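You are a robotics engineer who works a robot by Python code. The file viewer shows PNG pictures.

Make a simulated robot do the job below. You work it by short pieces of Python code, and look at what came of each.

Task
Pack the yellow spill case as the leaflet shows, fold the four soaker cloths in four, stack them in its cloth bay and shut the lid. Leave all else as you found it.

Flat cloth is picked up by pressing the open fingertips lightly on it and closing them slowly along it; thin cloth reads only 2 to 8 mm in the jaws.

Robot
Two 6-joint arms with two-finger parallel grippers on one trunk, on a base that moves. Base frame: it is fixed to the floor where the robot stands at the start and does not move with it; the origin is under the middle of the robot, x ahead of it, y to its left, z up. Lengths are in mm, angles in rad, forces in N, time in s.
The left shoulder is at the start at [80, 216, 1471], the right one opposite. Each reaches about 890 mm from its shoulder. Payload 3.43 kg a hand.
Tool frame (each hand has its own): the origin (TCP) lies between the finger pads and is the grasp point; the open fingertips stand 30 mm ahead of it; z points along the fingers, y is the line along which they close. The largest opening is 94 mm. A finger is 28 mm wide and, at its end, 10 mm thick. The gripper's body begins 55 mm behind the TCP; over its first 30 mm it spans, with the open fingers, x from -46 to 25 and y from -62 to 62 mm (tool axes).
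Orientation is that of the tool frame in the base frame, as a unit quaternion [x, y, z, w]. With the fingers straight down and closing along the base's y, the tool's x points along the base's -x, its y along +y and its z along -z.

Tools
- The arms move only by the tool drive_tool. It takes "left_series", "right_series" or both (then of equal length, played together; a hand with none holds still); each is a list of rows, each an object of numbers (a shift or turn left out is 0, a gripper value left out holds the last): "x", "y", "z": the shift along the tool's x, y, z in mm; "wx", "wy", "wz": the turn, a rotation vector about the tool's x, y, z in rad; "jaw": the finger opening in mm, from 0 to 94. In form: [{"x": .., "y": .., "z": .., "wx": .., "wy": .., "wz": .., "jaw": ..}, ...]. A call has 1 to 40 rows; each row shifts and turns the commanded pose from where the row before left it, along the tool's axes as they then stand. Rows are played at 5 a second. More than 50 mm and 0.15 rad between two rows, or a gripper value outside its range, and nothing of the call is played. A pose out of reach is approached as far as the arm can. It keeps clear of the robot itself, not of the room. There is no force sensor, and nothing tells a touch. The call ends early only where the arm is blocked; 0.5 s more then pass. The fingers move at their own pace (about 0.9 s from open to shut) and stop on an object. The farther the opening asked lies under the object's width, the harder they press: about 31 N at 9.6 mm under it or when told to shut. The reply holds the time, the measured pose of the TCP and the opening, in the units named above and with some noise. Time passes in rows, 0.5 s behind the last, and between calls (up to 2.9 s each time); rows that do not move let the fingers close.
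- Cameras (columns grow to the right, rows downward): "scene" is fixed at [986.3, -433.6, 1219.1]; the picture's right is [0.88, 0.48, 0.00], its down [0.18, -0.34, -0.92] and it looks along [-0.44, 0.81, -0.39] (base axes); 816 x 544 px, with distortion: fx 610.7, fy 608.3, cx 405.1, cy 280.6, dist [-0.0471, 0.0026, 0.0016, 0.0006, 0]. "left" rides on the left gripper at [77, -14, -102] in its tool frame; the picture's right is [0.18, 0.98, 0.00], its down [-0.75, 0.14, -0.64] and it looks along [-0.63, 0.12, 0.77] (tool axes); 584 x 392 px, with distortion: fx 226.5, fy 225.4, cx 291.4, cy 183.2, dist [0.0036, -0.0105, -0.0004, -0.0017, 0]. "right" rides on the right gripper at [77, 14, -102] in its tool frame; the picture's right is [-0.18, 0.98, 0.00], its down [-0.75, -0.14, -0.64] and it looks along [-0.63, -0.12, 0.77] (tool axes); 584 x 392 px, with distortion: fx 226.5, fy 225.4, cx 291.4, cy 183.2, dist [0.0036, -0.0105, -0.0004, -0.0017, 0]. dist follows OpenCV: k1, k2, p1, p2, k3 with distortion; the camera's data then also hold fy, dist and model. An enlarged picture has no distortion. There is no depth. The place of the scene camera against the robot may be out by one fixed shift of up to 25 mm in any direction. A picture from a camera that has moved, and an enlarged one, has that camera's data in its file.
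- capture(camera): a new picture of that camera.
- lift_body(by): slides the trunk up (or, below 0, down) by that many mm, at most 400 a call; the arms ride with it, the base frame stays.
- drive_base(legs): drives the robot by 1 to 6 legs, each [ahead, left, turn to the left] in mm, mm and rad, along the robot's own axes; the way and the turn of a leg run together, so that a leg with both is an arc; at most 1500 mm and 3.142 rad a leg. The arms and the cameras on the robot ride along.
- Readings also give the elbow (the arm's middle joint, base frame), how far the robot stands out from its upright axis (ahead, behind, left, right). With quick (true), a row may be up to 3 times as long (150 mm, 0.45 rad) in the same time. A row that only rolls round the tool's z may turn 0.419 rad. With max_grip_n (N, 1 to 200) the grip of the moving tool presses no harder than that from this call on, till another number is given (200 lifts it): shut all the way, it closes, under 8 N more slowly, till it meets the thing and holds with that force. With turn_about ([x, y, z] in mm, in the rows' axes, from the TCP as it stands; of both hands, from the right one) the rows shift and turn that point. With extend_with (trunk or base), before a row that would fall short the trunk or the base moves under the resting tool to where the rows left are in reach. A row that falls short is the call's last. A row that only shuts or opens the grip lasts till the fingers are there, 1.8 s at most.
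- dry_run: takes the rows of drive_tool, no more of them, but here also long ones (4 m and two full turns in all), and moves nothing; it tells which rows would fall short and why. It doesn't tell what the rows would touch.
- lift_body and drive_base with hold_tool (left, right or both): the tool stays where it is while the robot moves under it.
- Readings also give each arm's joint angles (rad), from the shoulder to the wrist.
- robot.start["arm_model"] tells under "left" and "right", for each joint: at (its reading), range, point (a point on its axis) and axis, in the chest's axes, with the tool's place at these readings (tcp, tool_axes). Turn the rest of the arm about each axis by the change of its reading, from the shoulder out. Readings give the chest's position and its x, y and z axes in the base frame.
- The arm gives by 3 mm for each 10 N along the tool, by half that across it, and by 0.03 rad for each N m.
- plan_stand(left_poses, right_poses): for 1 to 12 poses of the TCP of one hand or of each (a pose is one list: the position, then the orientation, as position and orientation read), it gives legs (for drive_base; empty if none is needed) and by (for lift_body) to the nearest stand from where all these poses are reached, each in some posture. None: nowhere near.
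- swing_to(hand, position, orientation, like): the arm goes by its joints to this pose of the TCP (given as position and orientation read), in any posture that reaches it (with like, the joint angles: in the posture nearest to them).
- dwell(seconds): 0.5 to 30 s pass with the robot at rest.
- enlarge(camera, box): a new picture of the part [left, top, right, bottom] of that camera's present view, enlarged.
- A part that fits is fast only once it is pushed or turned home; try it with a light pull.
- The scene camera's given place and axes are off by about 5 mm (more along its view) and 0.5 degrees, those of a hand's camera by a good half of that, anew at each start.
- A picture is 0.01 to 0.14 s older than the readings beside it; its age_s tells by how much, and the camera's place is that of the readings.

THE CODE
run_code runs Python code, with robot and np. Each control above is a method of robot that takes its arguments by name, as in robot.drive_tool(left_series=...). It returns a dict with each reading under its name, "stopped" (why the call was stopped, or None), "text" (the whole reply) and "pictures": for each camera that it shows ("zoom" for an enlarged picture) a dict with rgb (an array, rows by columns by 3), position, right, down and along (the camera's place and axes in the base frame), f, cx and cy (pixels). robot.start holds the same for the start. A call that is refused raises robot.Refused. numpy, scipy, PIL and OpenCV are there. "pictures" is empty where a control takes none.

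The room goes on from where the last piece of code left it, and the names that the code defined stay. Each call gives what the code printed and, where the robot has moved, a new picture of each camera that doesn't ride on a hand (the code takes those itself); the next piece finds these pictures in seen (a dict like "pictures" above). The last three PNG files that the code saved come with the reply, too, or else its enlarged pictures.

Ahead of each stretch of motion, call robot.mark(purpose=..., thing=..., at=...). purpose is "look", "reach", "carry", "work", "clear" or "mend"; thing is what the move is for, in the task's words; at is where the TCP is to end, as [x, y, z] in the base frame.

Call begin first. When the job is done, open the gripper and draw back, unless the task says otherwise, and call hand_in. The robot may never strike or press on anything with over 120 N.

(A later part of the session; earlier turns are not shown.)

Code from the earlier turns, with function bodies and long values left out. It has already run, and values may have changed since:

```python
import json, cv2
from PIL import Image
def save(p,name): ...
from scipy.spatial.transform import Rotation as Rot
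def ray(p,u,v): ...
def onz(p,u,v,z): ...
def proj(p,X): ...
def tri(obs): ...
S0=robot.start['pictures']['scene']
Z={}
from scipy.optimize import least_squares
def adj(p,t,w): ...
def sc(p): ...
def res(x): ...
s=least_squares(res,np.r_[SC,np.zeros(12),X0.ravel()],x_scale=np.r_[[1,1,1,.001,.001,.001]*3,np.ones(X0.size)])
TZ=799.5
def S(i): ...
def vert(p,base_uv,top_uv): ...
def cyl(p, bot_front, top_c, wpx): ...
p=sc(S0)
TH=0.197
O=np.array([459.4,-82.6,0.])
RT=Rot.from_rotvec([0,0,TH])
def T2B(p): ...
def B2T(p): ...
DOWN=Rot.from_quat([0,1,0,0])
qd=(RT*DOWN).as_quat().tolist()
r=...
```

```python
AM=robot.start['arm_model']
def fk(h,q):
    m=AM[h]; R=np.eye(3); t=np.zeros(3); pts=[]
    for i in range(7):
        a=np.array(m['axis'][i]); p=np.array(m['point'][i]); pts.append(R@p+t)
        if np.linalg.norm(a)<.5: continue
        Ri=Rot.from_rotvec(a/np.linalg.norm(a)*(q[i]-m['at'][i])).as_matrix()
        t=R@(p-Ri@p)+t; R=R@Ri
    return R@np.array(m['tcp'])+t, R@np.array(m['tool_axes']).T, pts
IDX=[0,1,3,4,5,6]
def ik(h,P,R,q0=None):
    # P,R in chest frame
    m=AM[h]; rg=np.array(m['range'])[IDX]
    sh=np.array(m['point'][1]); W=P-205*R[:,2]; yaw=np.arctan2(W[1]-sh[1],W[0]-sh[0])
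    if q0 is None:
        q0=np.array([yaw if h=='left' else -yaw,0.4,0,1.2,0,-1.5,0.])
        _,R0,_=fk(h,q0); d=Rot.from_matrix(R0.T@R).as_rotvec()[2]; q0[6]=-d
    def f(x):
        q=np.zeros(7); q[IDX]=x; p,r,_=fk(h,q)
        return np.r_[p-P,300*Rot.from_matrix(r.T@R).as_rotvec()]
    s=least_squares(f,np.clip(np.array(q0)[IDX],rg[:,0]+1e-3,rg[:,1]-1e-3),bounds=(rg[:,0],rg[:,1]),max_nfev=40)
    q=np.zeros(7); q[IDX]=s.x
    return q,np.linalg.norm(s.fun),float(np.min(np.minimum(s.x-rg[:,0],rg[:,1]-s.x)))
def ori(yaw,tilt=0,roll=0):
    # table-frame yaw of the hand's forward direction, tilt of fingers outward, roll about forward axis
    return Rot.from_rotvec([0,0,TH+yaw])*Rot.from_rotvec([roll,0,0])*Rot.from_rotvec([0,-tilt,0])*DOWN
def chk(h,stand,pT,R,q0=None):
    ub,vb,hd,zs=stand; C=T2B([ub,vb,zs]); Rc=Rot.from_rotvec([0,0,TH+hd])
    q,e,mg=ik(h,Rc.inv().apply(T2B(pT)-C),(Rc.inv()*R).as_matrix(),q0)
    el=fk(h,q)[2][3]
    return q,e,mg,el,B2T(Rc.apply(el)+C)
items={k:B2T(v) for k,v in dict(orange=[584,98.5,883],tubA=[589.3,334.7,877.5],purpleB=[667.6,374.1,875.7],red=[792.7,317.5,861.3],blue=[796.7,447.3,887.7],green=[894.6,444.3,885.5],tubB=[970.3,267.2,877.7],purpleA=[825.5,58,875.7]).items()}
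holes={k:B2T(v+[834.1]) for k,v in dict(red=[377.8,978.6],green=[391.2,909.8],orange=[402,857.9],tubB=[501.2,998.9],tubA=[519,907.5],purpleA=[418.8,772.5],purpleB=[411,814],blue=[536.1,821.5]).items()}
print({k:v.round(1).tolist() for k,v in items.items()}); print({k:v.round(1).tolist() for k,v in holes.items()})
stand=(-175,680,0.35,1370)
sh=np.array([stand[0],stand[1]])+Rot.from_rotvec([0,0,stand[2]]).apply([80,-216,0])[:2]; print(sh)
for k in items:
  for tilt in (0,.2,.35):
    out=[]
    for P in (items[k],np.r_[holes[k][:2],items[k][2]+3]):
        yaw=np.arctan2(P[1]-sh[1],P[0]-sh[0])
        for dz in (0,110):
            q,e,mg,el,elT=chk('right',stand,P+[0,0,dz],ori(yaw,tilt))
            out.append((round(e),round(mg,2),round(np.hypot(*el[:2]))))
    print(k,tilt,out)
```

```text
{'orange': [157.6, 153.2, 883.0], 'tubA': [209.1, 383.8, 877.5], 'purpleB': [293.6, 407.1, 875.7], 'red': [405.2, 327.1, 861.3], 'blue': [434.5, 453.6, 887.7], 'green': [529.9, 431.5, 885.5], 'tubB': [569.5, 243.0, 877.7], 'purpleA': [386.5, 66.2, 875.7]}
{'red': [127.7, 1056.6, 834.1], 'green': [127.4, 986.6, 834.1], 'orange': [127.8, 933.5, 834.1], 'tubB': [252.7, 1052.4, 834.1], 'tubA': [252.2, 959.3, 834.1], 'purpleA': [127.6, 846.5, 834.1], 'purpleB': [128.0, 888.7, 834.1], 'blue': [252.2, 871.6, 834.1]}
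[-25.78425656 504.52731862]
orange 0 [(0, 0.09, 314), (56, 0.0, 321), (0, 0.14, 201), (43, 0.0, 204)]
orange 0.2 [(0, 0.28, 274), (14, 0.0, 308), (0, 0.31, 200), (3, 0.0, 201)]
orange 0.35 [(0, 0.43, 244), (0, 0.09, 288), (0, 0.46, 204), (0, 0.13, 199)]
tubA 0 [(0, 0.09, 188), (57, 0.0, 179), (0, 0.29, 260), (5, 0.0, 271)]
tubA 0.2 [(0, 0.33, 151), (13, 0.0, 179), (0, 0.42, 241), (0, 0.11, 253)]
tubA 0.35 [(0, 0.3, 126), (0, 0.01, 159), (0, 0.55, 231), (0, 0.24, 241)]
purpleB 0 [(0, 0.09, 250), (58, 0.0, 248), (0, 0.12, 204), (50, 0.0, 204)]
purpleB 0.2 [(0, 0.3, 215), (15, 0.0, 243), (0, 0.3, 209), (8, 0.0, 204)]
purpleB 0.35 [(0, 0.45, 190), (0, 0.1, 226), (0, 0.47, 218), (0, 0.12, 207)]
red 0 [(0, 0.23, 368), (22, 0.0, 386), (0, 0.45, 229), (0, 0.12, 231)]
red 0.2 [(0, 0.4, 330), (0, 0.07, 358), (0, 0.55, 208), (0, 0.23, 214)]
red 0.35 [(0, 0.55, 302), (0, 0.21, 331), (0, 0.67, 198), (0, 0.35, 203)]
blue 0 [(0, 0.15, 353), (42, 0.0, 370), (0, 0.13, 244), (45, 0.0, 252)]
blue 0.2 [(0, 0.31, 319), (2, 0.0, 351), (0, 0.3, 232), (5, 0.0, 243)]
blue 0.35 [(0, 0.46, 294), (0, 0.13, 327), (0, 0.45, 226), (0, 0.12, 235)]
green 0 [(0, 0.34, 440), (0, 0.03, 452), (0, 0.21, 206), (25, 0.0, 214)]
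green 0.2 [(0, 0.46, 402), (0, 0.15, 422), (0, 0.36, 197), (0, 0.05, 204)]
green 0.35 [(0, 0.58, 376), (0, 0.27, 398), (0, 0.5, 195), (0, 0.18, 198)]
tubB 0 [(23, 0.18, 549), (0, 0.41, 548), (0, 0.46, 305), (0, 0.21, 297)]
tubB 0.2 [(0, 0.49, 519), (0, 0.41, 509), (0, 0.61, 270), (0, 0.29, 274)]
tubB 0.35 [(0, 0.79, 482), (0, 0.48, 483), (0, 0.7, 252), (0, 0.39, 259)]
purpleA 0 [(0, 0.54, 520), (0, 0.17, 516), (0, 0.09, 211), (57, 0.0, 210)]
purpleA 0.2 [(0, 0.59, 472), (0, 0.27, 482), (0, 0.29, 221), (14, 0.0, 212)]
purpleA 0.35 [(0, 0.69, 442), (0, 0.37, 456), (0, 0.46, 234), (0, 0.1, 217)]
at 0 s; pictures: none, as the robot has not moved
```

```python
for stand in [(-185,690,0.35,1400),(-185,690,0.45,1420)]:
  sh=np.array([stand[0],stand[1]])+Rot.from_rotvec([0,0,stand[2]]).apply([80,-216,0])[:2]; print(stand,sh)
  for k in items:
   for tilt in ((.35,.45) if k=='tubB' else (.15,.25)):
    out=[]
    for P in (items[k],np.r_[holes[k][:2],items[k][2]+3]):
        yaw=np.arctan2(P[1]-sh[1],P[0]-sh[0])
        for dz in (3,105):
            q,e,mg,el,elT=chk('right',stand,P+[0,0,dz],ori(yaw,tilt))
            out.append((round(e),round(mg,2),round(np.hypot(*el[:2]))))
    print(k,tilt,out)
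p=sc(S0)
print([onz(p,*uv,230).round(0)[:2].tolist() for uv in [(87,482),(153,524),(190,560),(178,481),(70,480),(76,515)]])
# lid geometry, assuming its near side lies in the plane v=620
def onv(p,u,v,vv):
    o,d=ray(p,u,v); oT=B2T(o); dT=RT.inv().apply(d); return (oT+dT*(vv-oT[1])/dT[1]).round(1)
print([onv(S(16),*uv,620).tolist() for uv in [(441,118),(548,152)]],[onv(S(15),*uv,620).tolist() for uv in [(618,381),(724,419),(600,391),(592,516),(57,343)]])
```

```text
(-185, 690, 0.35, 1400) [-35.78425656 514.52731862]
orange 0.15 [(0, 0.32, 292), (0, 0.01, 322), (0, 0.34, 203), (0, 0.04, 204)]
orange 0.25 [(0, 0.43, 272), (0, 0.11, 302), (0, 0.44, 204), (0, 0.13, 203)]
tubA 0.15 [(0, 0.34, 167), (2, 0.0, 195), (0, 0.46, 248), (0, 0.17, 255)]
tubA 0.25 [(0, 0.43, 149), (0, 0.12, 176), (0, 0.54, 239), (0, 0.24, 246)]
purpleB 0.15 [(0, 0.33, 230), (1, 0.0, 257), (0, 0.33, 211), (0, 0.02, 207)]
purpleB 0.25 [(0, 0.44, 212), (0, 0.11, 239), (0, 0.44, 215), (0, 0.12, 209)]
red 0.15 [(0, 0.45, 350), (0, 0.14, 366), (0, 0.59, 215), (0, 0.28, 216)]
red 0.25 [(0, 0.54, 331), (0, 0.23, 348), (0, 0.66, 206), (0, 0.35, 209)]
blue 0.15 [(0, 0.36, 334), (0, 0.06, 356), (0, 0.34, 236), (0, 0.03, 245)]
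blue 0.25 [(0, 0.45, 317), (0, 0.15, 340), (0, 0.43, 231), (0, 0.12, 239)]
green 0.15 [(0, 0.53, 423), (0, 0.23, 431), (0, 0.39, 201), (0, 0.09, 205)]
green 0.25 [(0, 0.6, 404), (0, 0.3, 415), (0, 0.48, 199), (0, 0.18, 201)]
tubB 0.35 [(0, 0.46, 511), (0, 0.62, 492), (0, 0.78, 255), (0, 0.47, 257)]
tubB 0.45 [(0, 0.66, 485), (0, 0.69, 474), (0, 0.86, 245), (0, 0.55, 248)]
purpleA 0.15 [(0, 0.63, 506), (0, 0.37, 497), (0, 0.32, 222), (1, 0.0, 214)]
purpleA 0.25 [(0, 0.7, 481), (0, 0.43, 479), (0, 0.43, 229), (0, 0.1, 219)]
(-185, 690, 0.45, 1420) [-19.01167644 530.30066862]
orange 0.15 [(0, 0.29, 294), (0, 0.07, 317), (0, 0.39, 211), (0, 0.08, 211)]
orange 0.25 [(0, 0.29, 275), (0, 0.17, 298), (0, 0.49, 213), (0, 0.17, 211)]
tubA 0.15 [(0, 0.41, 154), (0, 0.07, 178), (0, 0.49, 251), (0, 0.18, 257)]
tubA 0.25 [(0, 0.47, 134), (0, 0.19, 155), (0, 0.57, 243), (0, 0.27, 249)]
purpleB 0.15 [(0, 0.39, 218), (0, 0.06, 242), (0, 0.39, 219), (0, 0.07, 215)]
purpleB 0.25 [(0, 0.51, 199), (0, 0.17, 221), (0, 0.5, 224), (0, 0.17, 218)]
red 0.15 [(0, 0.5, 346), (0, 0.19, 358), (0, 0.61, 222), (0, 0.3, 222)]
red 0.25 [(0, 0.59, 327), (0, 0.28, 340), (0, 0.68, 214), (0, 0.37, 215)]
blue 0.15 [(0, 0.41, 327), (0, 0.1, 347), (0, 0.38, 238), (0, 0.07, 246)]
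blue 0.25 [(0, 0.5, 309), (0, 0.19, 329), (0, 0.48, 233), (0, 0.16, 239)]
green 0.15 [(0, 0.57, 420), (0, 0.26, 426), (0, 0.42, 208), (0, 0.12, 212)]
green 0.25 [(0, 0.64, 401), (0, 0.33, 409), (0, 0.52, 207), (0, 0.21, 208)]
tubB 0.35 [(0, 0.4, 517), (0, 0.66, 489), (0, 0.8, 259), (0, 0.48, 261)]
tubB 0.45 [(0, 0.62, 488), (0, 0.72, 471), (0, 0.88, 250), (0, 0.57, 252)]
purpleA 0.15 [(0, 0.47, 517), (0, 0.43, 496), (0, 0.38, 230), (0, 0.05, 223)]
purpleA 0.25 [(0, 0.57, 487), (0, 0.49, 477), (0, 0.5, 238), (0, 0.16, 229)]
[[-200.0, 188.0], [43.0, 173.0], [185.0, 142.0], [-14.0, 296.0], [-242.0, 172.0], [-127.0, 107.0]]
[[387.8, 620.0, 1111.5], [435.7, 620.0, 1098.3]] [[323.0, 620.0, 864.1], [370.4, 620.0, 851.1], [315.4, 620.0, 858.8], [315.5, 620.0, 799.1], [59.0, 620.0, 858.0]]
at 0 s; pictures: none, as the robot has not moved
```

```python
ST={}
def upd(r):
    for k,v in r.items():
        if k not in('pictures','text'): ST[k]=v
    return r
def pose(h): return B2T(ST[h+'_position']), Rot.from_quat(ST[h+'_orientation'])
def base():
    c=ST['chest position']; a=ST['chest axes'][0]; b=B2T(c)
    return (b[0],b[1],np.arctan2(a[1],a[0])-TH,c[2])
def show(r=None):
    if r is not None: print('t',r.get('time'),'stopped',r.get('stopped'))
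    for h in('left','right'):
        p,R=pose(h); print(h,p.round(1),'z',RT.inv().apply(R.apply([0,0,1])).round(3),'y',RT.inv().apply(R.apply([0,1,0])).round(3),'jaw',ST[h+'_gripper_width'],'q',ST[h+'_joint angles'])
    print('base',np.round(base(),3))
def leg_to(u,v,hd,cur=None):
    cu,cv,ch,_=cur if cur is not None else base(); th=hd-ch
    d=Rot.from_rotvec([0,0,-ch-th/2]).apply([u-cu,v-cv,0])/np.sinc(th/2/np.pi)
    return [float(d[0]),float(d[1]),float(th)]
upd(robot.start); show()
lg=leg_to(-185,690,0.40); print(lg)
robot.mark(purpose='reach',thing='stand beside the spill case and its items',at=[527,-66,952])
r=upd(robot.drive_base(legs=[[x*0.55 for x in lg]],hold_tool='right')); show(r); print(r['text'])
```

```text
left [  61.1  533.8 1009.6] z [ 0.  0. -1.] y [0.196 0.981 0.   ] jaw 94.0 q [0.616, 0.188, 0.0, 1.794, 0.0, -1.983, -0.616]
right [ 69.5   3.  952. ] z [-0.002  0.    -1.   ] y [0.196 0.981 0.   ] jaw 94.0 q [-0.323, 0.33, 0.0, 1.412, 0.0, -1.744, 0.323]
base [-4.34033e+02  1.70959e+02 -1.97000e-01  1.47050e+03]
[304.85098896104614, 498.50595802012026, 0.597]
t 6.8 stopped None
left [  89.3  939.2 1009.3] z [ 0.  0. -1.] y [-0.14  0.99  0.  ] jaw 94.0 q [0.616, 0.188, 0.0, 1.794, 0.0, -1.983, -0.616]
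right [ 72.9   1.  951.9] z [-0.003 -0.004 -1.   ] y [ 0.19   0.982 -0.004] jaw 94.0 q [0.939, -0.091, 0.0, 1.937, -0.003, -1.845, -0.611]
base [-2.58358e+02  4.33452e+02  1.39000e-01  1.47050e+03]
time: 6.8
left_position: [363.1, 855.9, 1009.3]
left_orientation: [-0.168, 0.986, 0.0, 0.0]
left_gripper_width: 94.0
left_joint angles: [0.616, 0.188, 0.0, 1.794, 0.0, -1.983, -0.616]
left_elbow: [186.0, 606.0, 1122.0]
right_position: [530.7, -67.4, 951.9]
right_orientation: [-0.003, 1.0, -0.002, -0.001]
right_gripper_width: 94.0
right_joint angles: [0.939, -0.091, 0.0, 1.937, -0.003, -1.845, -0.611]
right_elbow: [271.0, 112.0, 1106.0]
trunk travel left (down, up): [-802.0, 38.0]
robot x, y, heading: [119.9, 289.1, 0.337]
stands out: [470.0, 400.0, 520.0, 540.0]
chest position: [121.2, 291.9, 1470.5]
chest axes: [[0.944, 0.3298, -0.0005], [-0.3298, 0.944, -0.0004], [0.0003, 0.0006, 1.0]]
at 7 s; pictures: scene
```

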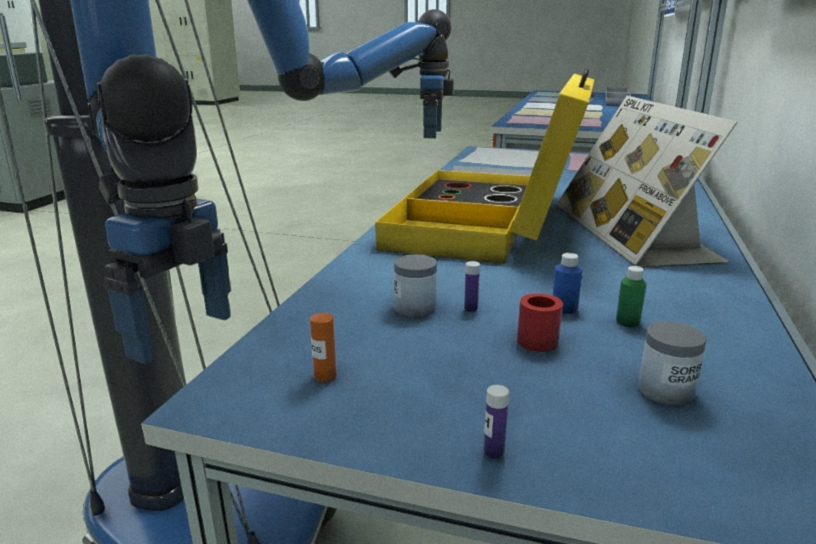

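```python
def cap(c,name=None):
    p=robot.capture(camera=c)['pictures'][c]
    if name: save(p,name)
    return p
def zoom(c,box,name=None):
    p=robot.enlarge(camera=c,box=[float(x) for x in box])['pictures']['zoom']
    if name: save(p,name)
    return p
L1=cap('left','z0.png')
Z[20]=zoom('left',[120,40,460,270],'z1.png')
lg=leg_to(-185,690,0.40); print(lg)
r=upd(robot.drive_base(legs=[lg],hold_tool='right')); show(r)
L2=cap('left','z2.png')
```

```text
[139.42370003900425, 228.3959070702432, 0.2608915228311176]
t 12.5 stopped None
left [  22.2 1262.7 1009.4] z [ 0.  0. -1.] y [-0.387  0.922  0.   ] jaw 94.0 q [0.618, 0.188, 0.0, 1.794, 0.0, -1.983, -0.616]
right [ 73.2  -4.5 951.8] z [-0.004 -0.007 -1.   ] y [ 0.194  0.981 -0.008] jaw 94.0 q [1.778, 0.513, 0.0, 1.122, -0.003, -1.628, -1.185]
base [-1.84032e+02  6.84765e+02  3.98000e-01  1.47050e+03]
at 12 s; pictures: scene, z0.png, z1.png, z2.png
```

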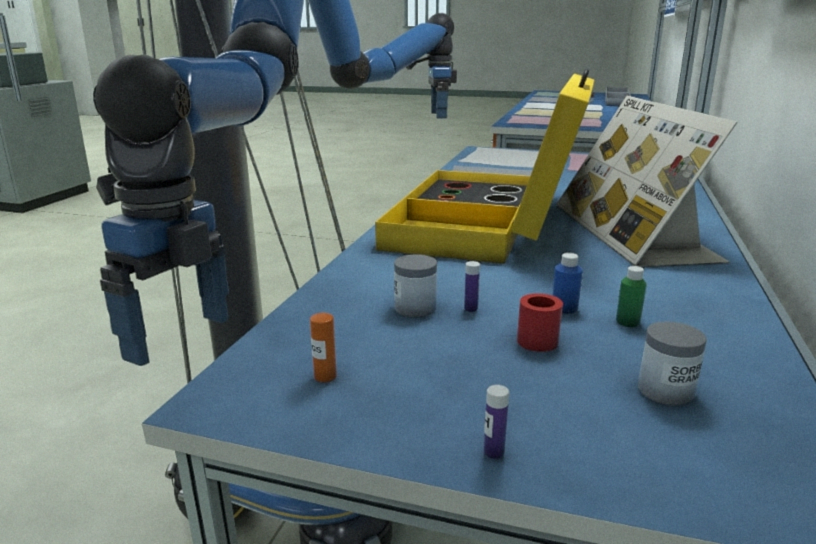

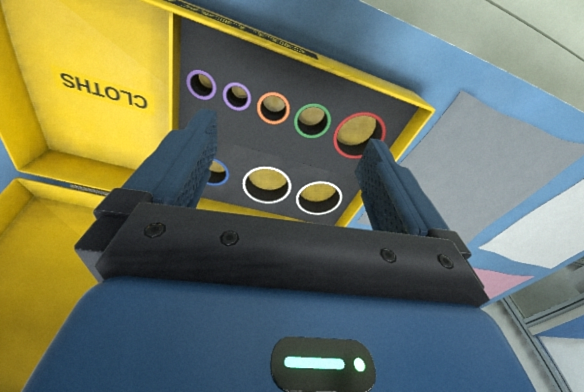

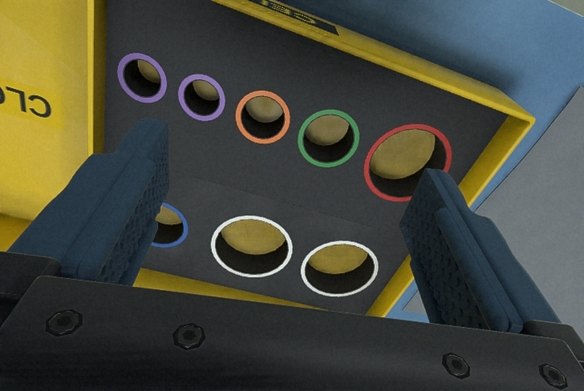

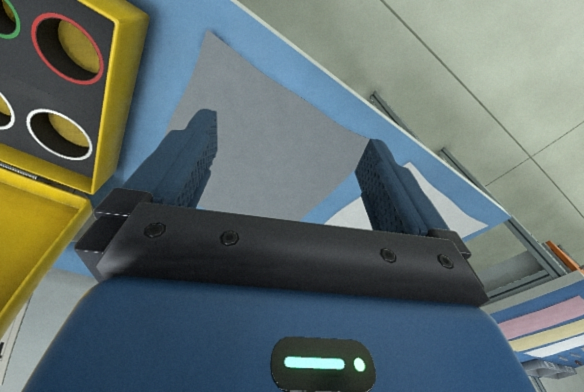

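```python
Z[21]=zoom('left',[0,0,220,200])
def warp(p,u0,u1,v0,v1,z,s=2.):
    # picture as seen from the robot: columns run toward -v, rows toward -u
    W=int((v1-v0)*s);H=int((u1-u0)*s)
    vv,uu=np.meshgrid(v1-(np.arange(W))/s,u1-(np.arange(H))/s)
    P=T2B(np.c_[uu.ravel(),vv.ravel(),np.full(uu.size,z)])
    c=(P-np.array(p['position']))@np.array([p['right'],p['down'],p['along']]).T
    x=c[:,0]/c[:,2];y=c[:,1]/c[:,2];d=p.get('dist')
    bad=(c[:,2]<=1)|(x*x+y*y>3.2)
    if d is not None:
        r2=x*x+y*y;k=1+d[0]*r2+d[1]*r2*r2
        x,y=x*k+2*d[2]*x*y+d[3]*(r2+2*x*x),y*k+d[2]*(r2+2*y*y)+2*d[3]*x*y
    mx=(x*p['f']+p['cx']);my=(y*p.get('fy',p['f'])+p['cy']);mx[bad]=-9
    return cv2.remap(p['rgb'],mx.reshape(H,W).astype(np.float32),my.reshape(H,W).astype(np.float32),cv2.INTER_LINEAR)
def grid(im,u0,u1,v0,v1,s,step=50,col=(255,255,0)):
    im=im.copy(); ov=im.copy()
    for u in np.arange(np.ceil(u0/step)*step,u1,step):
        y=int(round((u1-u)*s)); cv2.line(ov,(0,y),(im.shape[1],y),col,1); cv2.putText(im,str(int(u)),(2,y-2),0,.4,col,1);cv2.putText(ov,str(int(u)),(2,y-2),0,.4,col,1)
    for v in np.arange(np.ceil(v0/step)*step,v1,step):
        x=int(round((v1-v)*s)); cv2.line(ov,(x,0),(x,im.shape[0]),col,1); cv2.putText(im,str(int(v)),(x+2,10),0,.4,col,1);cv2.putText(ov,str(int(v)),(x+2,10),0,.4,col,1)
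    return cv2.addWeighted(im,.65,ov,.35,0)
rad=dict(red=31,green=20,orange=16,tubB=35,tubA=35,purpleA=13,purpleB=13,blue=22.5)
def sample(p,PT):
    q=proj(p,T2B(PT)).astype(np.float32)
    return cv2.remap(p['rgb'],q[:,0][None],q[:,1][None],cv2.INTER_LINEAR)[0].astype(float),q
def ring(p,c,r0,z=834.1):
    # outer edge of painted ring: bright/colour -> foam
    pts=[];rs=np.arange(r0-3,r0+9,.1)
    for a in np.arange(0,2*np.pi,.09):
        d=np.array([np.cos(a),np.sin(a)]);P=np.c_[c[:2]+rs[:,None]*d,np.full(len(rs),z)]
        col,q=sample(p,P)
        if q.min()<1 or q[:,0].max()>p['rgb'].shape[1]-2 or q[:,1].max()>p['rgb'].shape[0]-2: continue
        m=col.max(1); bg=np.median(m[-12:]); i=m.argmax()
        if m[i]-bg<25: continue
        th=(m[i]+bg)/2; j=i+np.argmax(m[i:]<th); pts.append(c[:2]+rs[j]*d)
    pts=np.array(pts)
    if len(pts)<20: return None
    s=least_squares(lambda x:np.linalg.norm(pts-x[:2],axis=1)-x[2],[c[0],c[1],r0+3],loss='soft_l1',f_scale=.2)
    return s.x.round(2).tolist(),len(pts),round(float(np.median(abs(s.fun))),2)
for k in holes:
    print(k,holes[k].round(1)[:2])
    for n,p in (('L0',Z[12]),('L1',Z[20]),('L2',Z[21]),('S',S(15))): print('   ',n,ring(p,holes[k],rad[k]))
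box=(40,340,780,1130)
Image.fromarray(grid(warp(Z[20],*box,834.1,2.5),*box,2.5)).save('z0.png')
box=(0,700,1100,1850)
Image.fromarray(np.hstack([grid(warp(p,*box,TZ,.8),*box,.8) for p in (L1,L2)])).save('z1.png')
```

```text
red [ 127.7 1056.6]
    L0 None
    L1 ([126.7, 1049.63, 34.69], 40, 0.12)
    L2 ([128.08, 1053.03, 35.78], 44, 1.63)
    S ([126.93, 1057.47, 35.25], 70, 0.5)
green [127.4 986.6]
    L0 None
    L1 ([126.58, 980.9, 23.59], 59, 0.05)
    L2 ([112.34, 974.82, 38.78], 20, 1.01)
    S ([126.82, 988.82, 23.75], 70, 0.24)
orange [127.8 933.5]
    L0 ([126.76, 931.29, 20.04], 60, 0.03)
    L1 ([126.52, 928.5, 20.11], 61, 0.07)
    L2 None
    S ([126.86, 935.92, 20.3], 70, 0.18)
tubB [ 252.7 1052.4]
    L0 ([251.94, 1045.52, 38.32], 30, 0.22)
    L1 ([252.29, 1045.3, 38.08], 45, 0.44)
    L2 ([253.24, 1049.22, 39.43], 42, 2.1)
    S ([252.35, 1053.07, 39.05], 70, 0.29)
tubA [252.2 959.3]
    L0 ([251.79, 955.4, 38.42], 70, 0.08)
    L1 ([252.35, 953.28, 38.7], 58, 0.07)
    L2 ([254.09, 949.61, 38.55], 29, 0.22)
    S ([252.26, 961.88, 38.9], 70, 0.21)
purpleA [127.6 846.5]
    L0 ([126.74, 845.77, 16.12], 48, 0.15)
    L1 ([126.44, 841.68, 16.6], 63, 0.05)
    L2 None
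    S None
purpleB [128.  888.7]
    L0 ([126.73, 886.26, 16.5], 70, 0.04)
    L1 ([126.5, 883.11, 16.61], 55, 0.07)
    L2 None
    S ([128.93, 796.61, 103.07], 26, 0.49)
blue [252.2 871.6]
    L0 ([251.98, 868.57, 26.56], 62, 0.07)
    L1 ([252.45, 865.43, 26.75], 43, 0.06)
    L2 None
    S None
at 12 s; pictures: z0.png, z1.png
```

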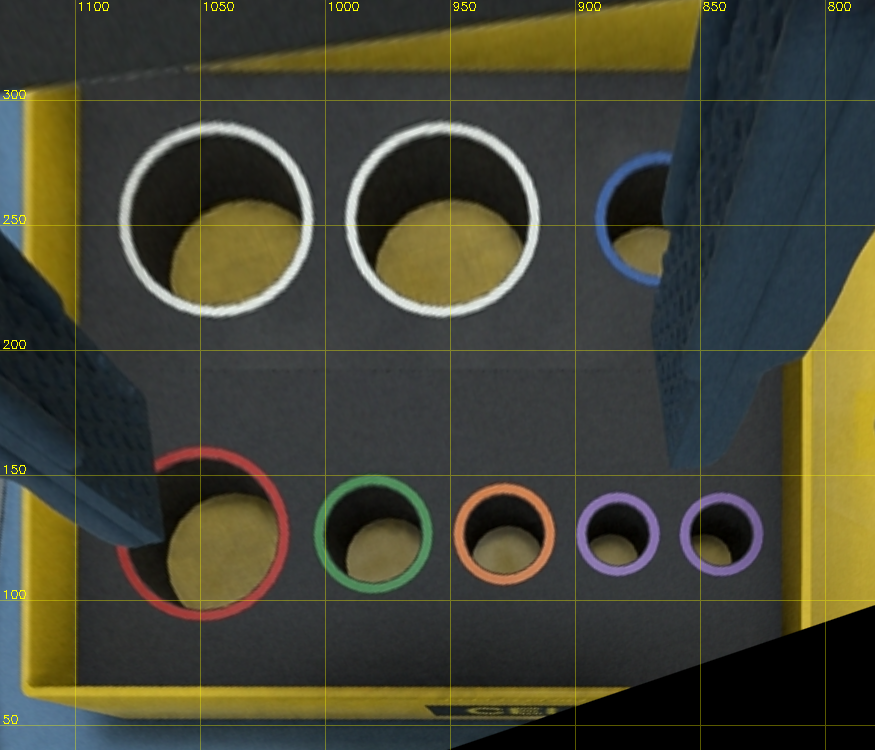

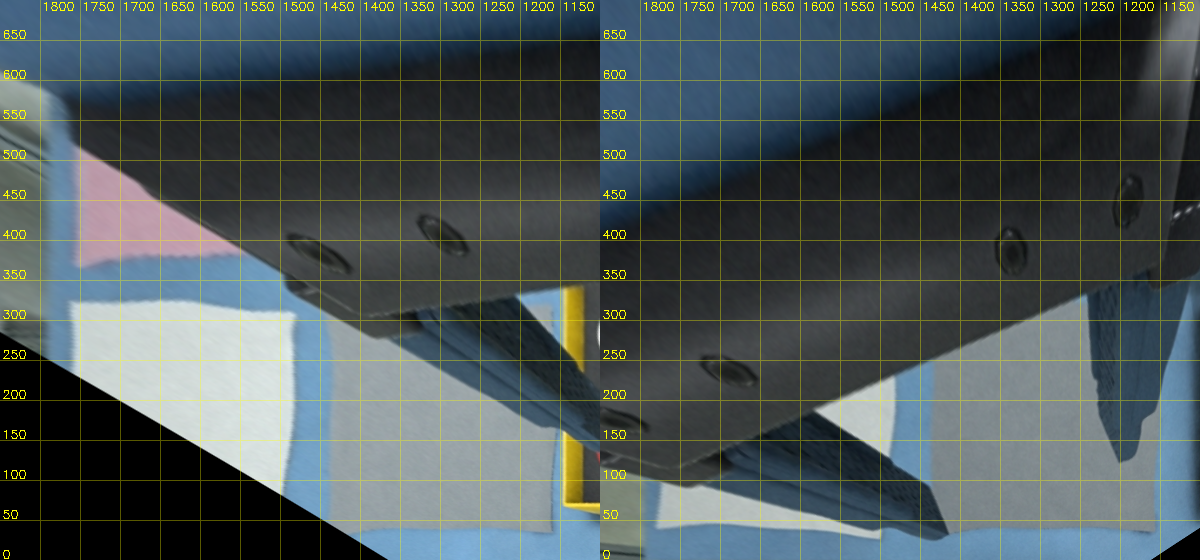

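```python
from scipy.spatial.transform import Slerp
CMD={}
def plan(start,wps,v=44.,w=0.135,blend=45.,ramp=2.5,jaw0=None):
    # start=(p,R); wps=list of (p,R or None,[jaw]); returns list of (p,R,jaw)
    P=[np.array(start[0],float)];Rs=[start[1]];J=[jaw0]
    for wp in wps:
        P.append(np.array(wp[0],float));Rs.append(wp[1] if len(wp)>1 and wp[1] is not None else Rs[-1]);J.append(wp[2] if len(wp)>2 else J[-1])
    n=len(P)-1;P=np.array(P);sl=Slerp(np.arange(n+1),Rot.concatenate(Rs))
    L=np.maximum(np.linalg.norm(np.diff(P,axis=0),axis=1),1e-6)
    lin=lambda s:np.array([np.interp(s,np.arange(n+1),P[:,k]) for k in range(3)]).T
    s=np.linspace(0,n,n*200+1);Q=lin(s)
    for i in range(1,n):
        b=min(blend,L[i-1]*(.5 if i>1 else .6),L[i]*(.5 if i<n-1 else .6));a0=i-b/L[i-1];a1=i+b/L[i]
        m=(s>a0)&(s<a1);t=np.where(s[m]<i,.5*(s[m]-a0)/(i-a0),.5+.5*(s[m]-i)/(a1-i))[:,None]
        Q[m]=(1-t)**2*lin(a0)+2*t*(1-t)*P[i]+t*t*lin(a1)
    RR=sl(s);dc=np.maximum(np.linalg.norm(np.diff(Q,axis=0),axis=1)/v,(RR[:-1].inv()*RR[1:]).magnitude()/w)+1e-9
    c=np.r_[0,np.cumsum(dc)];C=c[-1]
    for N in range(1,400):
        k=np.arange(N)+.5;sp=np.minimum(1,np.minimum(k,N-k)/ramp)
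        if sp.sum()>=C:break
    cc=np.cumsum(sp)/sp.sum()*C;ss=np.clip(np.interp(cc,c,s),0,n)
    out=[]
    for x in ss:
        j=None
        if all(a is not None for a in J): j=float(np.interp(x,np.arange(n+1),J))
        out.append((np.array([np.interp(x,s,Q[:,k]) for k in range(3)]),sl(x),j))
    return out
def rows(start,seq):
    p,R=start;out=[]
    for q,Q,j in seq:
        d=R.inv().apply(T2B(q)-T2B(p));w=(R.inv()*Q).as_rotvec()
        r=dict(zip(('x','y','z','wx','wy','wz'),[round(float(a),5) for a in np.r_[d,w]]))
        if j is not None:r['jaw']=round(float(np.clip(j,0,94)),2)
        out.append(r);p,R=q,Q
    return out
JAW={'left':94.,'right':94.}
def refresh():
    upd(robot.capture(camera='scene'))
def cur(h): return CMD.get(h) or pose(h)
def check(h,seq,stand=None):
    q=np.array(ST[h+'_joint angles']);worst=(0,9,999,9999);st=stand or base()
    for p,R,j in seq:
        q,e,mg,el,elT=chk(h,st,p,R,q);worst=(max(worst[0],e),min(worst[1],mg),min(worst[2],np.hypot(*el[:2])),min(worst[3],elT[2]))
    return np.round(worst,2).tolist(),q.round(2).tolist()
def play(seqs,dry=False,quiet=False,**kw):
    n=max(len(s) for s in seqs.values());R_={}
    for h,s in seqs.items():
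        s=s+[s[-1]]*(n-len(s));R_[h]=rows(cur(h),s)
    if dry:
        for h,s in seqs.items(): print(h,len(s),check(h,s))
        return robot.dry_run(**{h+'_series':r[:40] for h,r in R_.items()})
    for i in range(0,n,40):
        r=upd(robot.drive_tool(**{h+'_series':x[i:i+40] for h,x in R_.items()},**kw))
        if r['stopped']:
            for h in seqs: CMD.pop(h,None)
            print('STOPPED',r['stopped']);show(r);print(r['text'][:300]);return r
    for h,s in seqs.items():
        CMD[h]=(s[-1][0],s[-1][1])
        if s[-1][2] is not None:JAW[h]=s[-1][2]
        p,R=pose(h)
        if not quiet: print(h,'t',r['time'],'at',p.round(1),'err',(p-s[-1][0]).round(1),'rot',RT.inv().apply((R*s[-1][1].inv()).as_rotvec()).round(3),'jaw',ST[h+'_gripper_width'],'zs',ST['chest position'][2])
    return r
def path(h,wps,start=None,jaw0=None,**kw): return plan(start or cur(h),wps,jaw0=JAW[h] if jaw0 is None else jaw0,**kw)
def go(h,wps,dry=False,opt={},**kw): return play({h:path(h,wps,**kw)},dry=dry,**opt)
def mark(purpose,thing,pT): robot.mark(purpose=purpose,thing=thing,at=[round(float(x),1) for x in T2B(pT)])
def shoulder(h):
    b=base();return np.array(b[:2])+Rot.from_rotvec([0,0,b[2]]).apply([80,216 if h=='left' else -216,0])[:2]
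def yawto(h,P):
    s=shoulder(h);return float(np.arctan2(P[1]-s[1],P[0]-s[0]))
def zT(R): return RT.inv().apply(R.apply([0,0,1]))
def tT(R,x): return RT.inv().apply(R.apply(x))
for k,v in dict(red=[126.7,1049.8],green=[126.6,981.2],orange=[126.6,929],purpleB=[126.5,883.7],purpleA=[126.5,842.3],tubB=[252.3,1045.5],tubA=[252.3,953.8],blue=[252.3,866]).items(): holes[k][:2]=v
mark('reach','grey tub of sorbent granules',items['tubB'])
r=upd(robot.lift_body(by=-60,hold_tool='right'));show(r)
k='tubB';Rg=ori(yawto('right',items[k]),.42);G=items[k]-[0,0,14]-15*zT(Rg)
wps=[([230,70,985],ori(-.35,.2)),(G+[0,0,45]-35*zT(Rg),Rg)]
print(go('right',wps,dry=True)['text'],check('right',[(G,Rg,0)]))
```

```text
t 13.9 stopped None
left [  22.6 1261.9  950.1] z [ 0.  0. -1.] y [-0.387  0.922  0.   ] jaw 94.0 q [0.616, 0.188, 0.0, 1.796, 0.0, -1.984, -0.616]
right [ 73.5  -5.1 952.1] z [-0.004 -0.007 -1.   ] y [ 0.194  0.981 -0.008] jaw 94.0 q [1.778, 0.52, 0.0, 1.3, -0.005, -1.813, -1.185]
base [-1.83914e+02  6.83823e+02  3.98000e-01  1.41030e+03]
right 15 ([0.0, 0.1, 400.36, 1088.9], [0.83, 0.59, 0.0, 1.13, -0.0, -1.3, 0.0])
every row is in reach ([0.0, 0.68, 479.98, 1154.4], [0.83, 0.69, 0.0, 0.71, -0.0, -0.98, 0.0])
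at 14 s; pictures: scene
```

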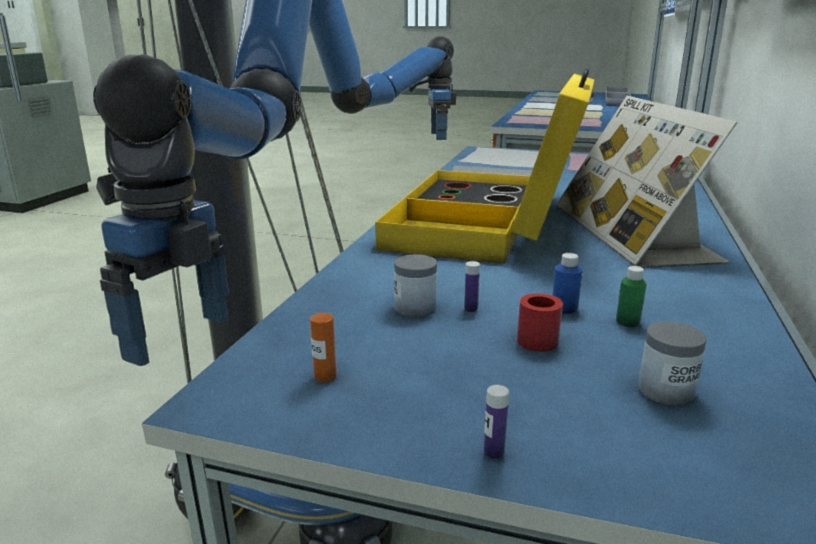

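```python
RP=[cap('right')]
go('right',[(G+[0,0,45]-35*zT(Rg),Rg)])
RP.append(cap('right'))
def circ(c,r,z,n=60):
    a=np.linspace(0,2*np.pi,n);return np.c_[c[0]+r*np.cos(a),c[1]+r*np.sin(a),np.full(n,z)]
def draw(p,curves,col=(255,0,0),im=None,up=1):
    im=(cv2.resize(p['rgb'],None,fx=up,fy=up,interpolation=cv2.INTER_CUBIC) if im is None else im)
    for c in curves:
        q=(proj(p,T2B(c))+.5)*up-.5
        if np.abs(q).max()<5000: cv2.polylines(im,[(q*16).round().astype(np.int32)],False,col,1,cv2.LINE_AA,4)
    return im
irad=dict(orange=14,tubA=33,tubB=33,purpleA=11,purpleB=11,red=29,blue=21,green=18)
def icurves(ks):
    out=[]
    for k in ks: out+=[circ(items[k],irad[k],TZ),circ(items[k],irad[k] if k not in('blue','green') else 11.5,items[k][2])]
    return out
Image.fromarray(draw(RP[-1],icurves(['tubB','green','blue','purpleA','red']),up=2)).save('z0.png')
Z[22]=zoom('scene',[600,230,780,420])
Image.fromarray(draw(S(22),icurves(['tubB','green']))).save('z1.png')
```

```text
right t 17.2 at [550.8 251.3 954.2] err [-0.1 -0.2 -0.2] rot [0.    0.002 0.003] jaw 94.0 zs 1410.7
at 17 s; pictures: scene, z0.png, z1.png
```

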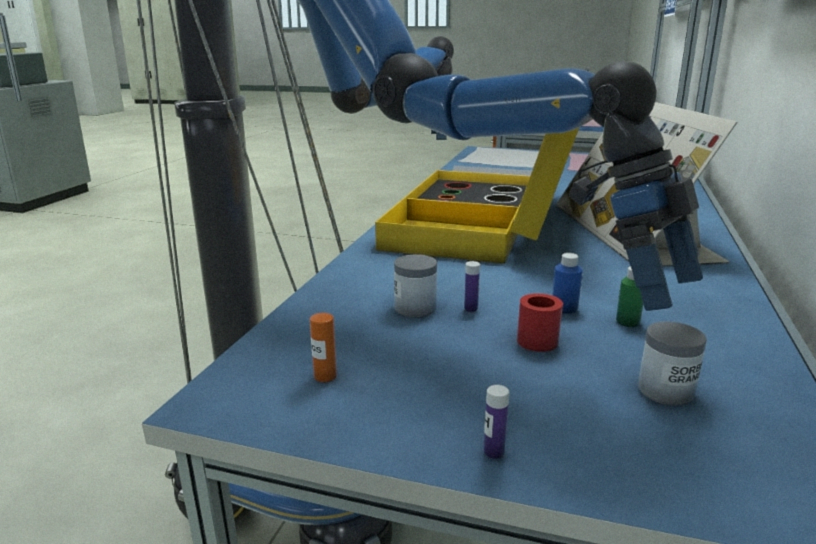

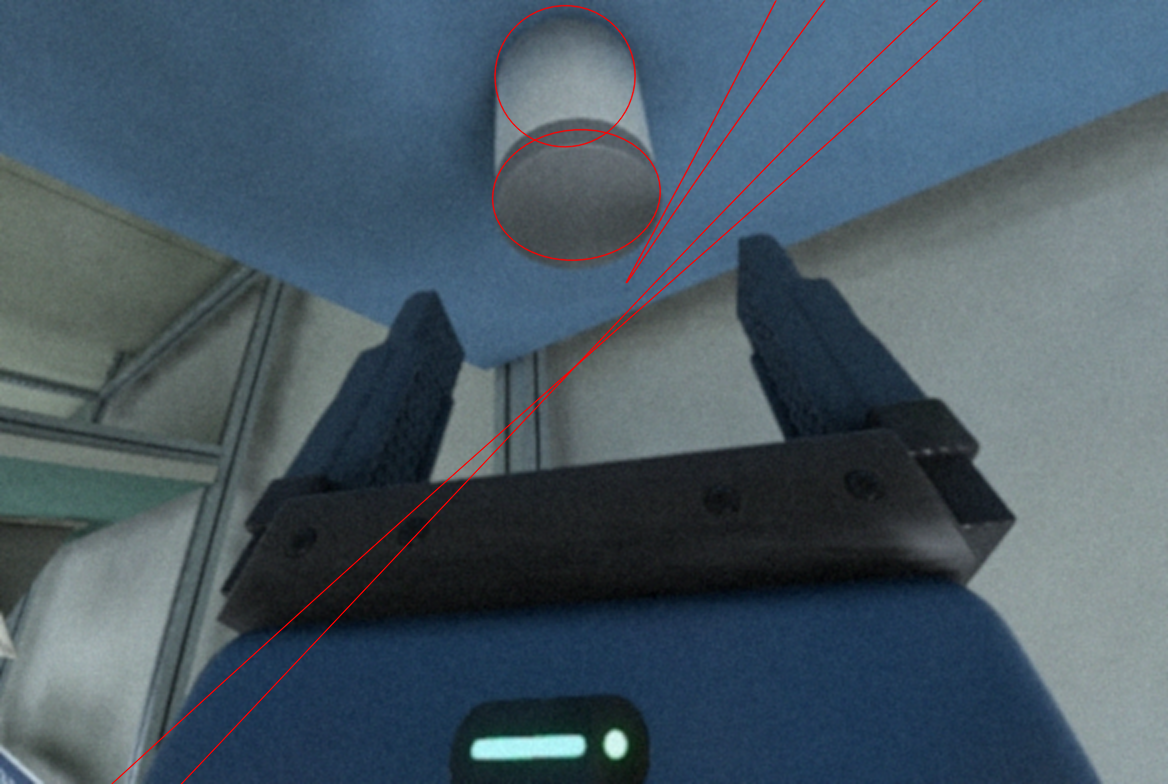

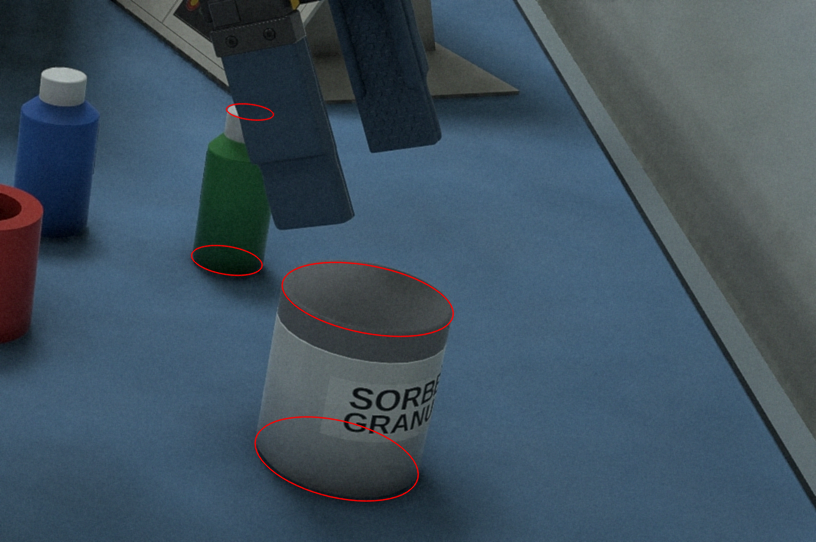

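```python
ZP={}
ZP['tubB_pre']=zoom('right',[200,0,380,140])
ZP['s_f1']=zoom('scene',[610,230,730,320]); ZP['s_f1_pose']=pose('right')
G=G+[1.5,-.7,0]
go('right',[(G,Rg,84)],v=30)
robot.mark(purpose='reach',thing='grey tub of sorbent granules',at=T2B(G).round(1).tolist())
def grip(h,w,**kw):
    r=upd(robot.drive_tool(**{h+'_series':[{'jaw':float(w)}]},**kw));JAW[h]=float(w);print('jaw',ST[h+'_gripper_width'],r['stopped'],pose(h)[0].round(1));return r
grip('right',50)
GP=pose('right')
ZP['tubB_g']=zoom('right',[180,40,420,260],'z0.png')
ZP['s_tubB_g']=zoom('scene',[600,290,760,420],'z1.png')
```

```text
right t 19.1 at [565.4 244.6 877.2] err [-0.  -0.3 -0.2] rot [ 0.001 -0.    -0.001] jaw 88.8 zs 1410.7
jaw 66.0 None [564.8 244.3 877.2]
at 20 s; pictures: scene, z0.png, z1.png
```

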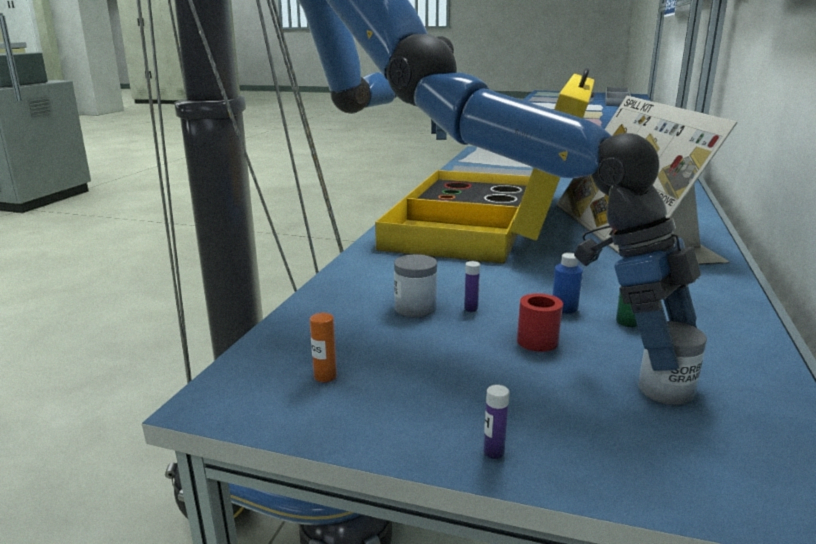

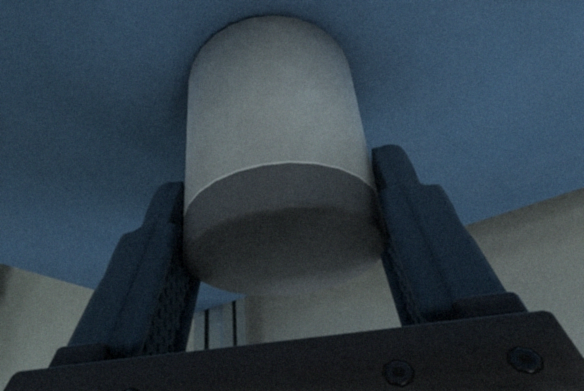

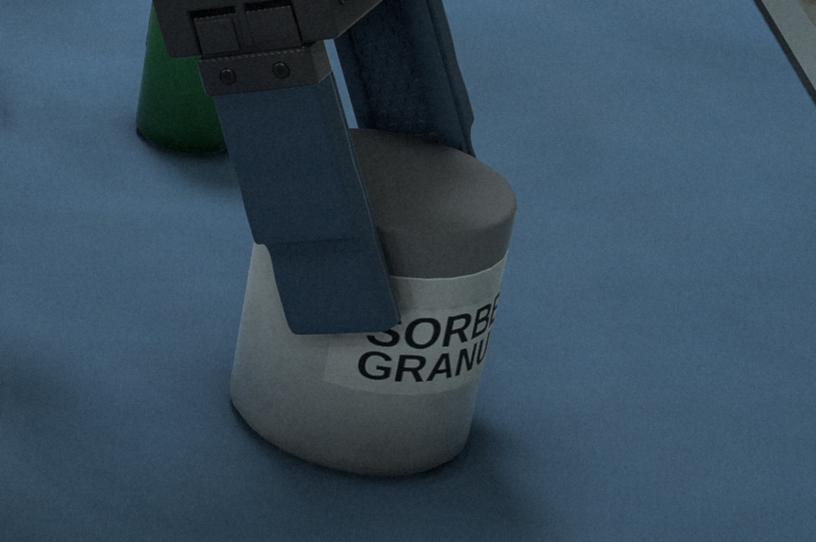

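```python
HELD={}
def hold(k,cxy,tilt):
    p,R=pose('right'); HELD.update(k=k,tilt=tilt,b=R.inv().apply(RT.apply(np.r_[cxy[:2],TZ]-p)))
def tcp_for(bot,R): return np.array(bot,float)-tT(R,HELD['b'])
hold('tubB',items['tubB'][:2]+[1.5,-.7],.42)
def carry(k,zb=850,dry=False,yaw=None,via=(240,610)):
    t=HELD['tilt'];p,R=cur('right');H=holes[k];Rh=ori(yawto('right',H) if yaw is None else yaw,t)
    Rm=ori(yawto('right',via),t)
    up=p+[0,0,112];a=tcp_for([via[0],via[1],912],Rm);b=tcp_for([H[0],H[1],905],Rh);c=tcp_for([H[0],H[1],zb],Rh)
    mark('carry',NAME[k],c)
    return go('right',[(up,R),(a,Rm),(b,Rh),(c,Rh)],dry=dry,blend=60)
NAME=dict(tubA='grey tub of sorbent granules',tubB='grey tub of sorbent granules',blue='blue bottle',green='green bottle',red='red roll',orange='orange roll of bags',purpleA='purple pH tube',purpleB='purple pH tube')
d=carry('tubB',dry=True);print(d['text'])
if d['text'].startswith('every row'):
    carry('tubB')
    ZP['tubB_h']=zoom('right',[160,0,440,230],'z0.png');HP=pose('right')
    ZP['s_tubB_h']=zoom('scene',[450,130,550,215],'z1.png')
```

```text
right 27 ([0.0, 0.14, 196.7, 1046.57], [-0.69, 0.44, 0.0, 1.29, 0.0, -1.31, -0.0])
every row is in reach
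right t 25.6 at [ 249.9 1039.8  926.7] err [-0.2  0.2 -1. ] rot [-0.002 -0.003 -0.003] jaw 66.0 zs 1410.7
at 26 s; pictures: scene, z0.png, z1.png
```

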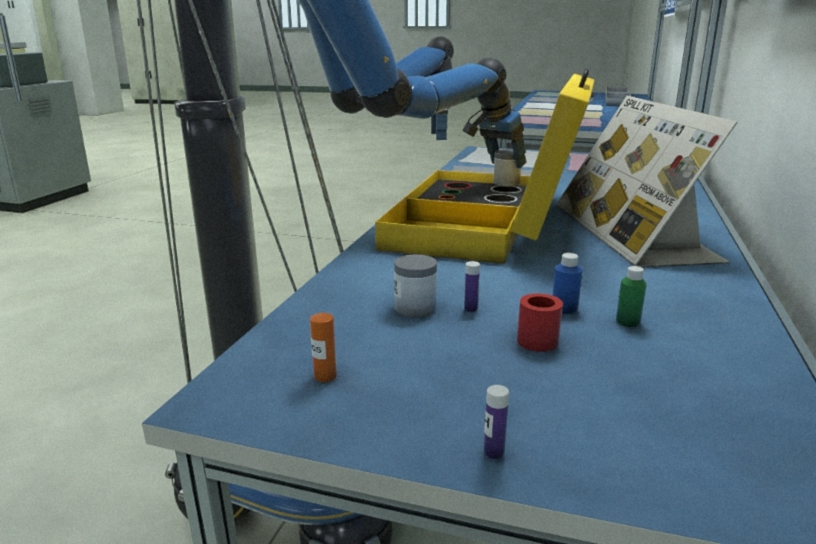

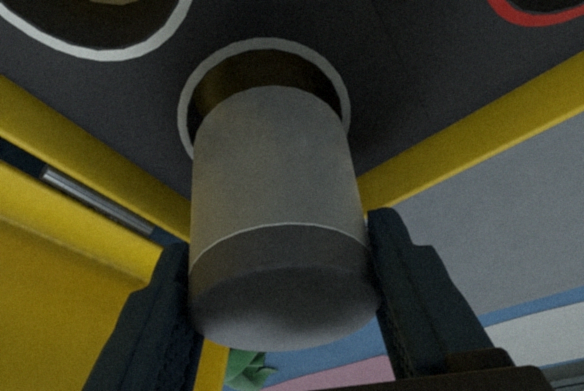

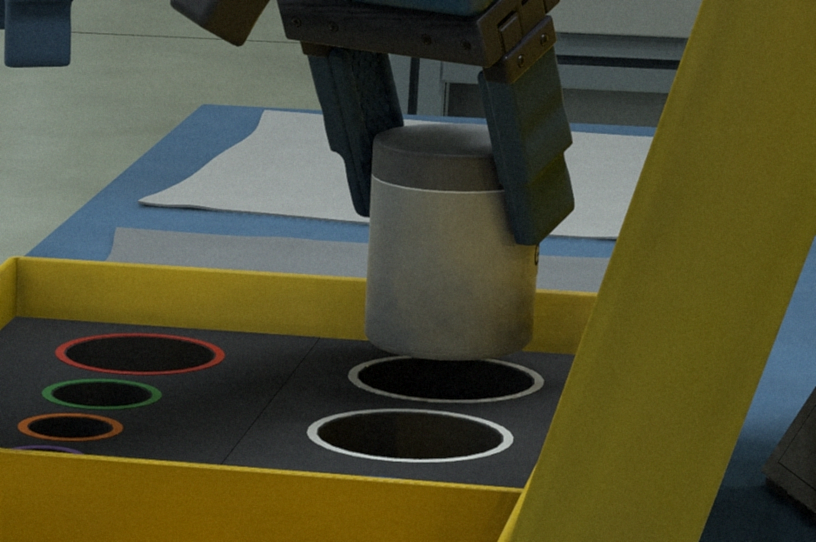

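```python
from scipy.ndimage import gaussian_filter1d
def edgefit(p,c,r,z,span=1.3,win=4.,sign=0,fixr=True,it=2,ang=None,pts_out=None):
    # fits the arc of a level circle that faces the camera; sign=-1: darker outside
    c=np.array(c[:2],float);cam=B2T(p['position'])
    pb=dict(p);pb['rgb']=cv2.GaussianBlur(p['rgb'],(0,0),1.0)
    for _ in range(it):
        a0=np.arctan2(cam[1]-c[1],cam[0]-c[0]) if ang is None else ang;pts=[];rs=np.arange(r-win,r+win,.08)
        for a in np.linspace(a0-span,a0+span,50):
            d=np.array([np.cos(a),np.sin(a)]);col,q=sample(pb,np.c_[c+rs[:,None]*d,np.full(len(rs),z)])
            if q.min()<1 or q[:,0].max()>p['rgb'].shape[1]-2 or q[:,1].max()>p['rgb'].shape[0]-2: continue
            g=gaussian_filter1d(col,3,axis=0,order=1,mode='nearest')
            m=np.linalg.norm(g,axis=1)
            if sign: m=m*(np.sign(g[np.arange(len(g)),abs(g).argmax(1)])==sign)
            pts.append(c+rs[m.argmax()]*d)
        pts=np.array(pts)
        if len(pts)<8: return None
        if fixr: s=least_squares(lambda x:np.linalg.norm(pts-x,axis=1)-r,c,loss='cauchy',f_scale=.3);c=s.x;rr=r
        else: s=least_squares(lambda x:np.linalg.norm(pts-x[:2],axis=1)-x[2],np.r_[c,r],loss='cauchy',f_scale=.3);c=s.x[:2];rr=s.x[2]
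    return np.r_[c,rr,np.median(abs(s.fun))].round(2)
FZ=834.1
def bot(): p,R=pose('right');return p+tT(R,HELD['b'])
B=bot();print(B)
for n,p in (('hand',ZP['tubB_h']),('scene',sc(ZP['s_tubB_h']))):
    a=edgefit(p,B,32.7,B[2]+.7,sign=-1,win=5);a2=edgefit(p,a,32.7,B[2]+.7,sign=-1,fixr=False,win=2.5)
    b=edgefit(p,holes['tubB'],38.7,FZ,sign=-1,span=1.7,win=5 if n=='hand' else 9);b2=edgefit(p,b,38.7,FZ,sign=-1,fixr=False,span=1.7,win=2.5)
    print(n,'item',a,a2,'ring',b,b2)
    im=draw(p,[circ(a,32.7,B[2]+.7),circ(a,33,B[2]+78)],up=2 if n=='hand' else 1);im=draw(p,[circ(b,38.7,FZ)],(0,255,0),im,up=2 if n=='hand' else 1)
    Image.fromarray(im).save(n+'.png')
print('at grasp',edgefit(ZP['tubB_g'],items['tubB'],32.7,TZ+.7,sign=-1,win=6),edgefit(sc(ZP['s_tubB_g']),items['tubB'],32.7,TZ+.7,win=5))
```

```text
[ 252.34057686 1045.52788523  848.98300156]
hand item [2.53220e+02 1.04878e+03 3.27000e+01 2.70000e-01] [2.54190e+02 1.05023e+03 3.42300e+01 6.00000e-02] ring [2.53120e+02 1.04607e+03 3.87000e+01 2.10000e-01] [2.53570e+02 1.04681e+03 3.94000e+01 7.00000e-02]
scene item [2.53860e+02 1.05125e+03 3.27000e+01 7.00000e-01] [2.53490e+02 1.04983e+03 3.14900e+01 6.80000e-01] ring [2.52340e+02 1.05232e+03 3.87000e+01 2.90000e-01] [2.52400e+02 1.05195e+03 3.84800e+01 2.30000e-01]
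at grasp [5.7434e+02 2.4202e+02 3.2700e+01 2.8000e-01] [5.7035e+02 2.4551e+02 3.2700e+01 4.5000e-01]
at 26 s; pictures: hand.png, scene.png
```

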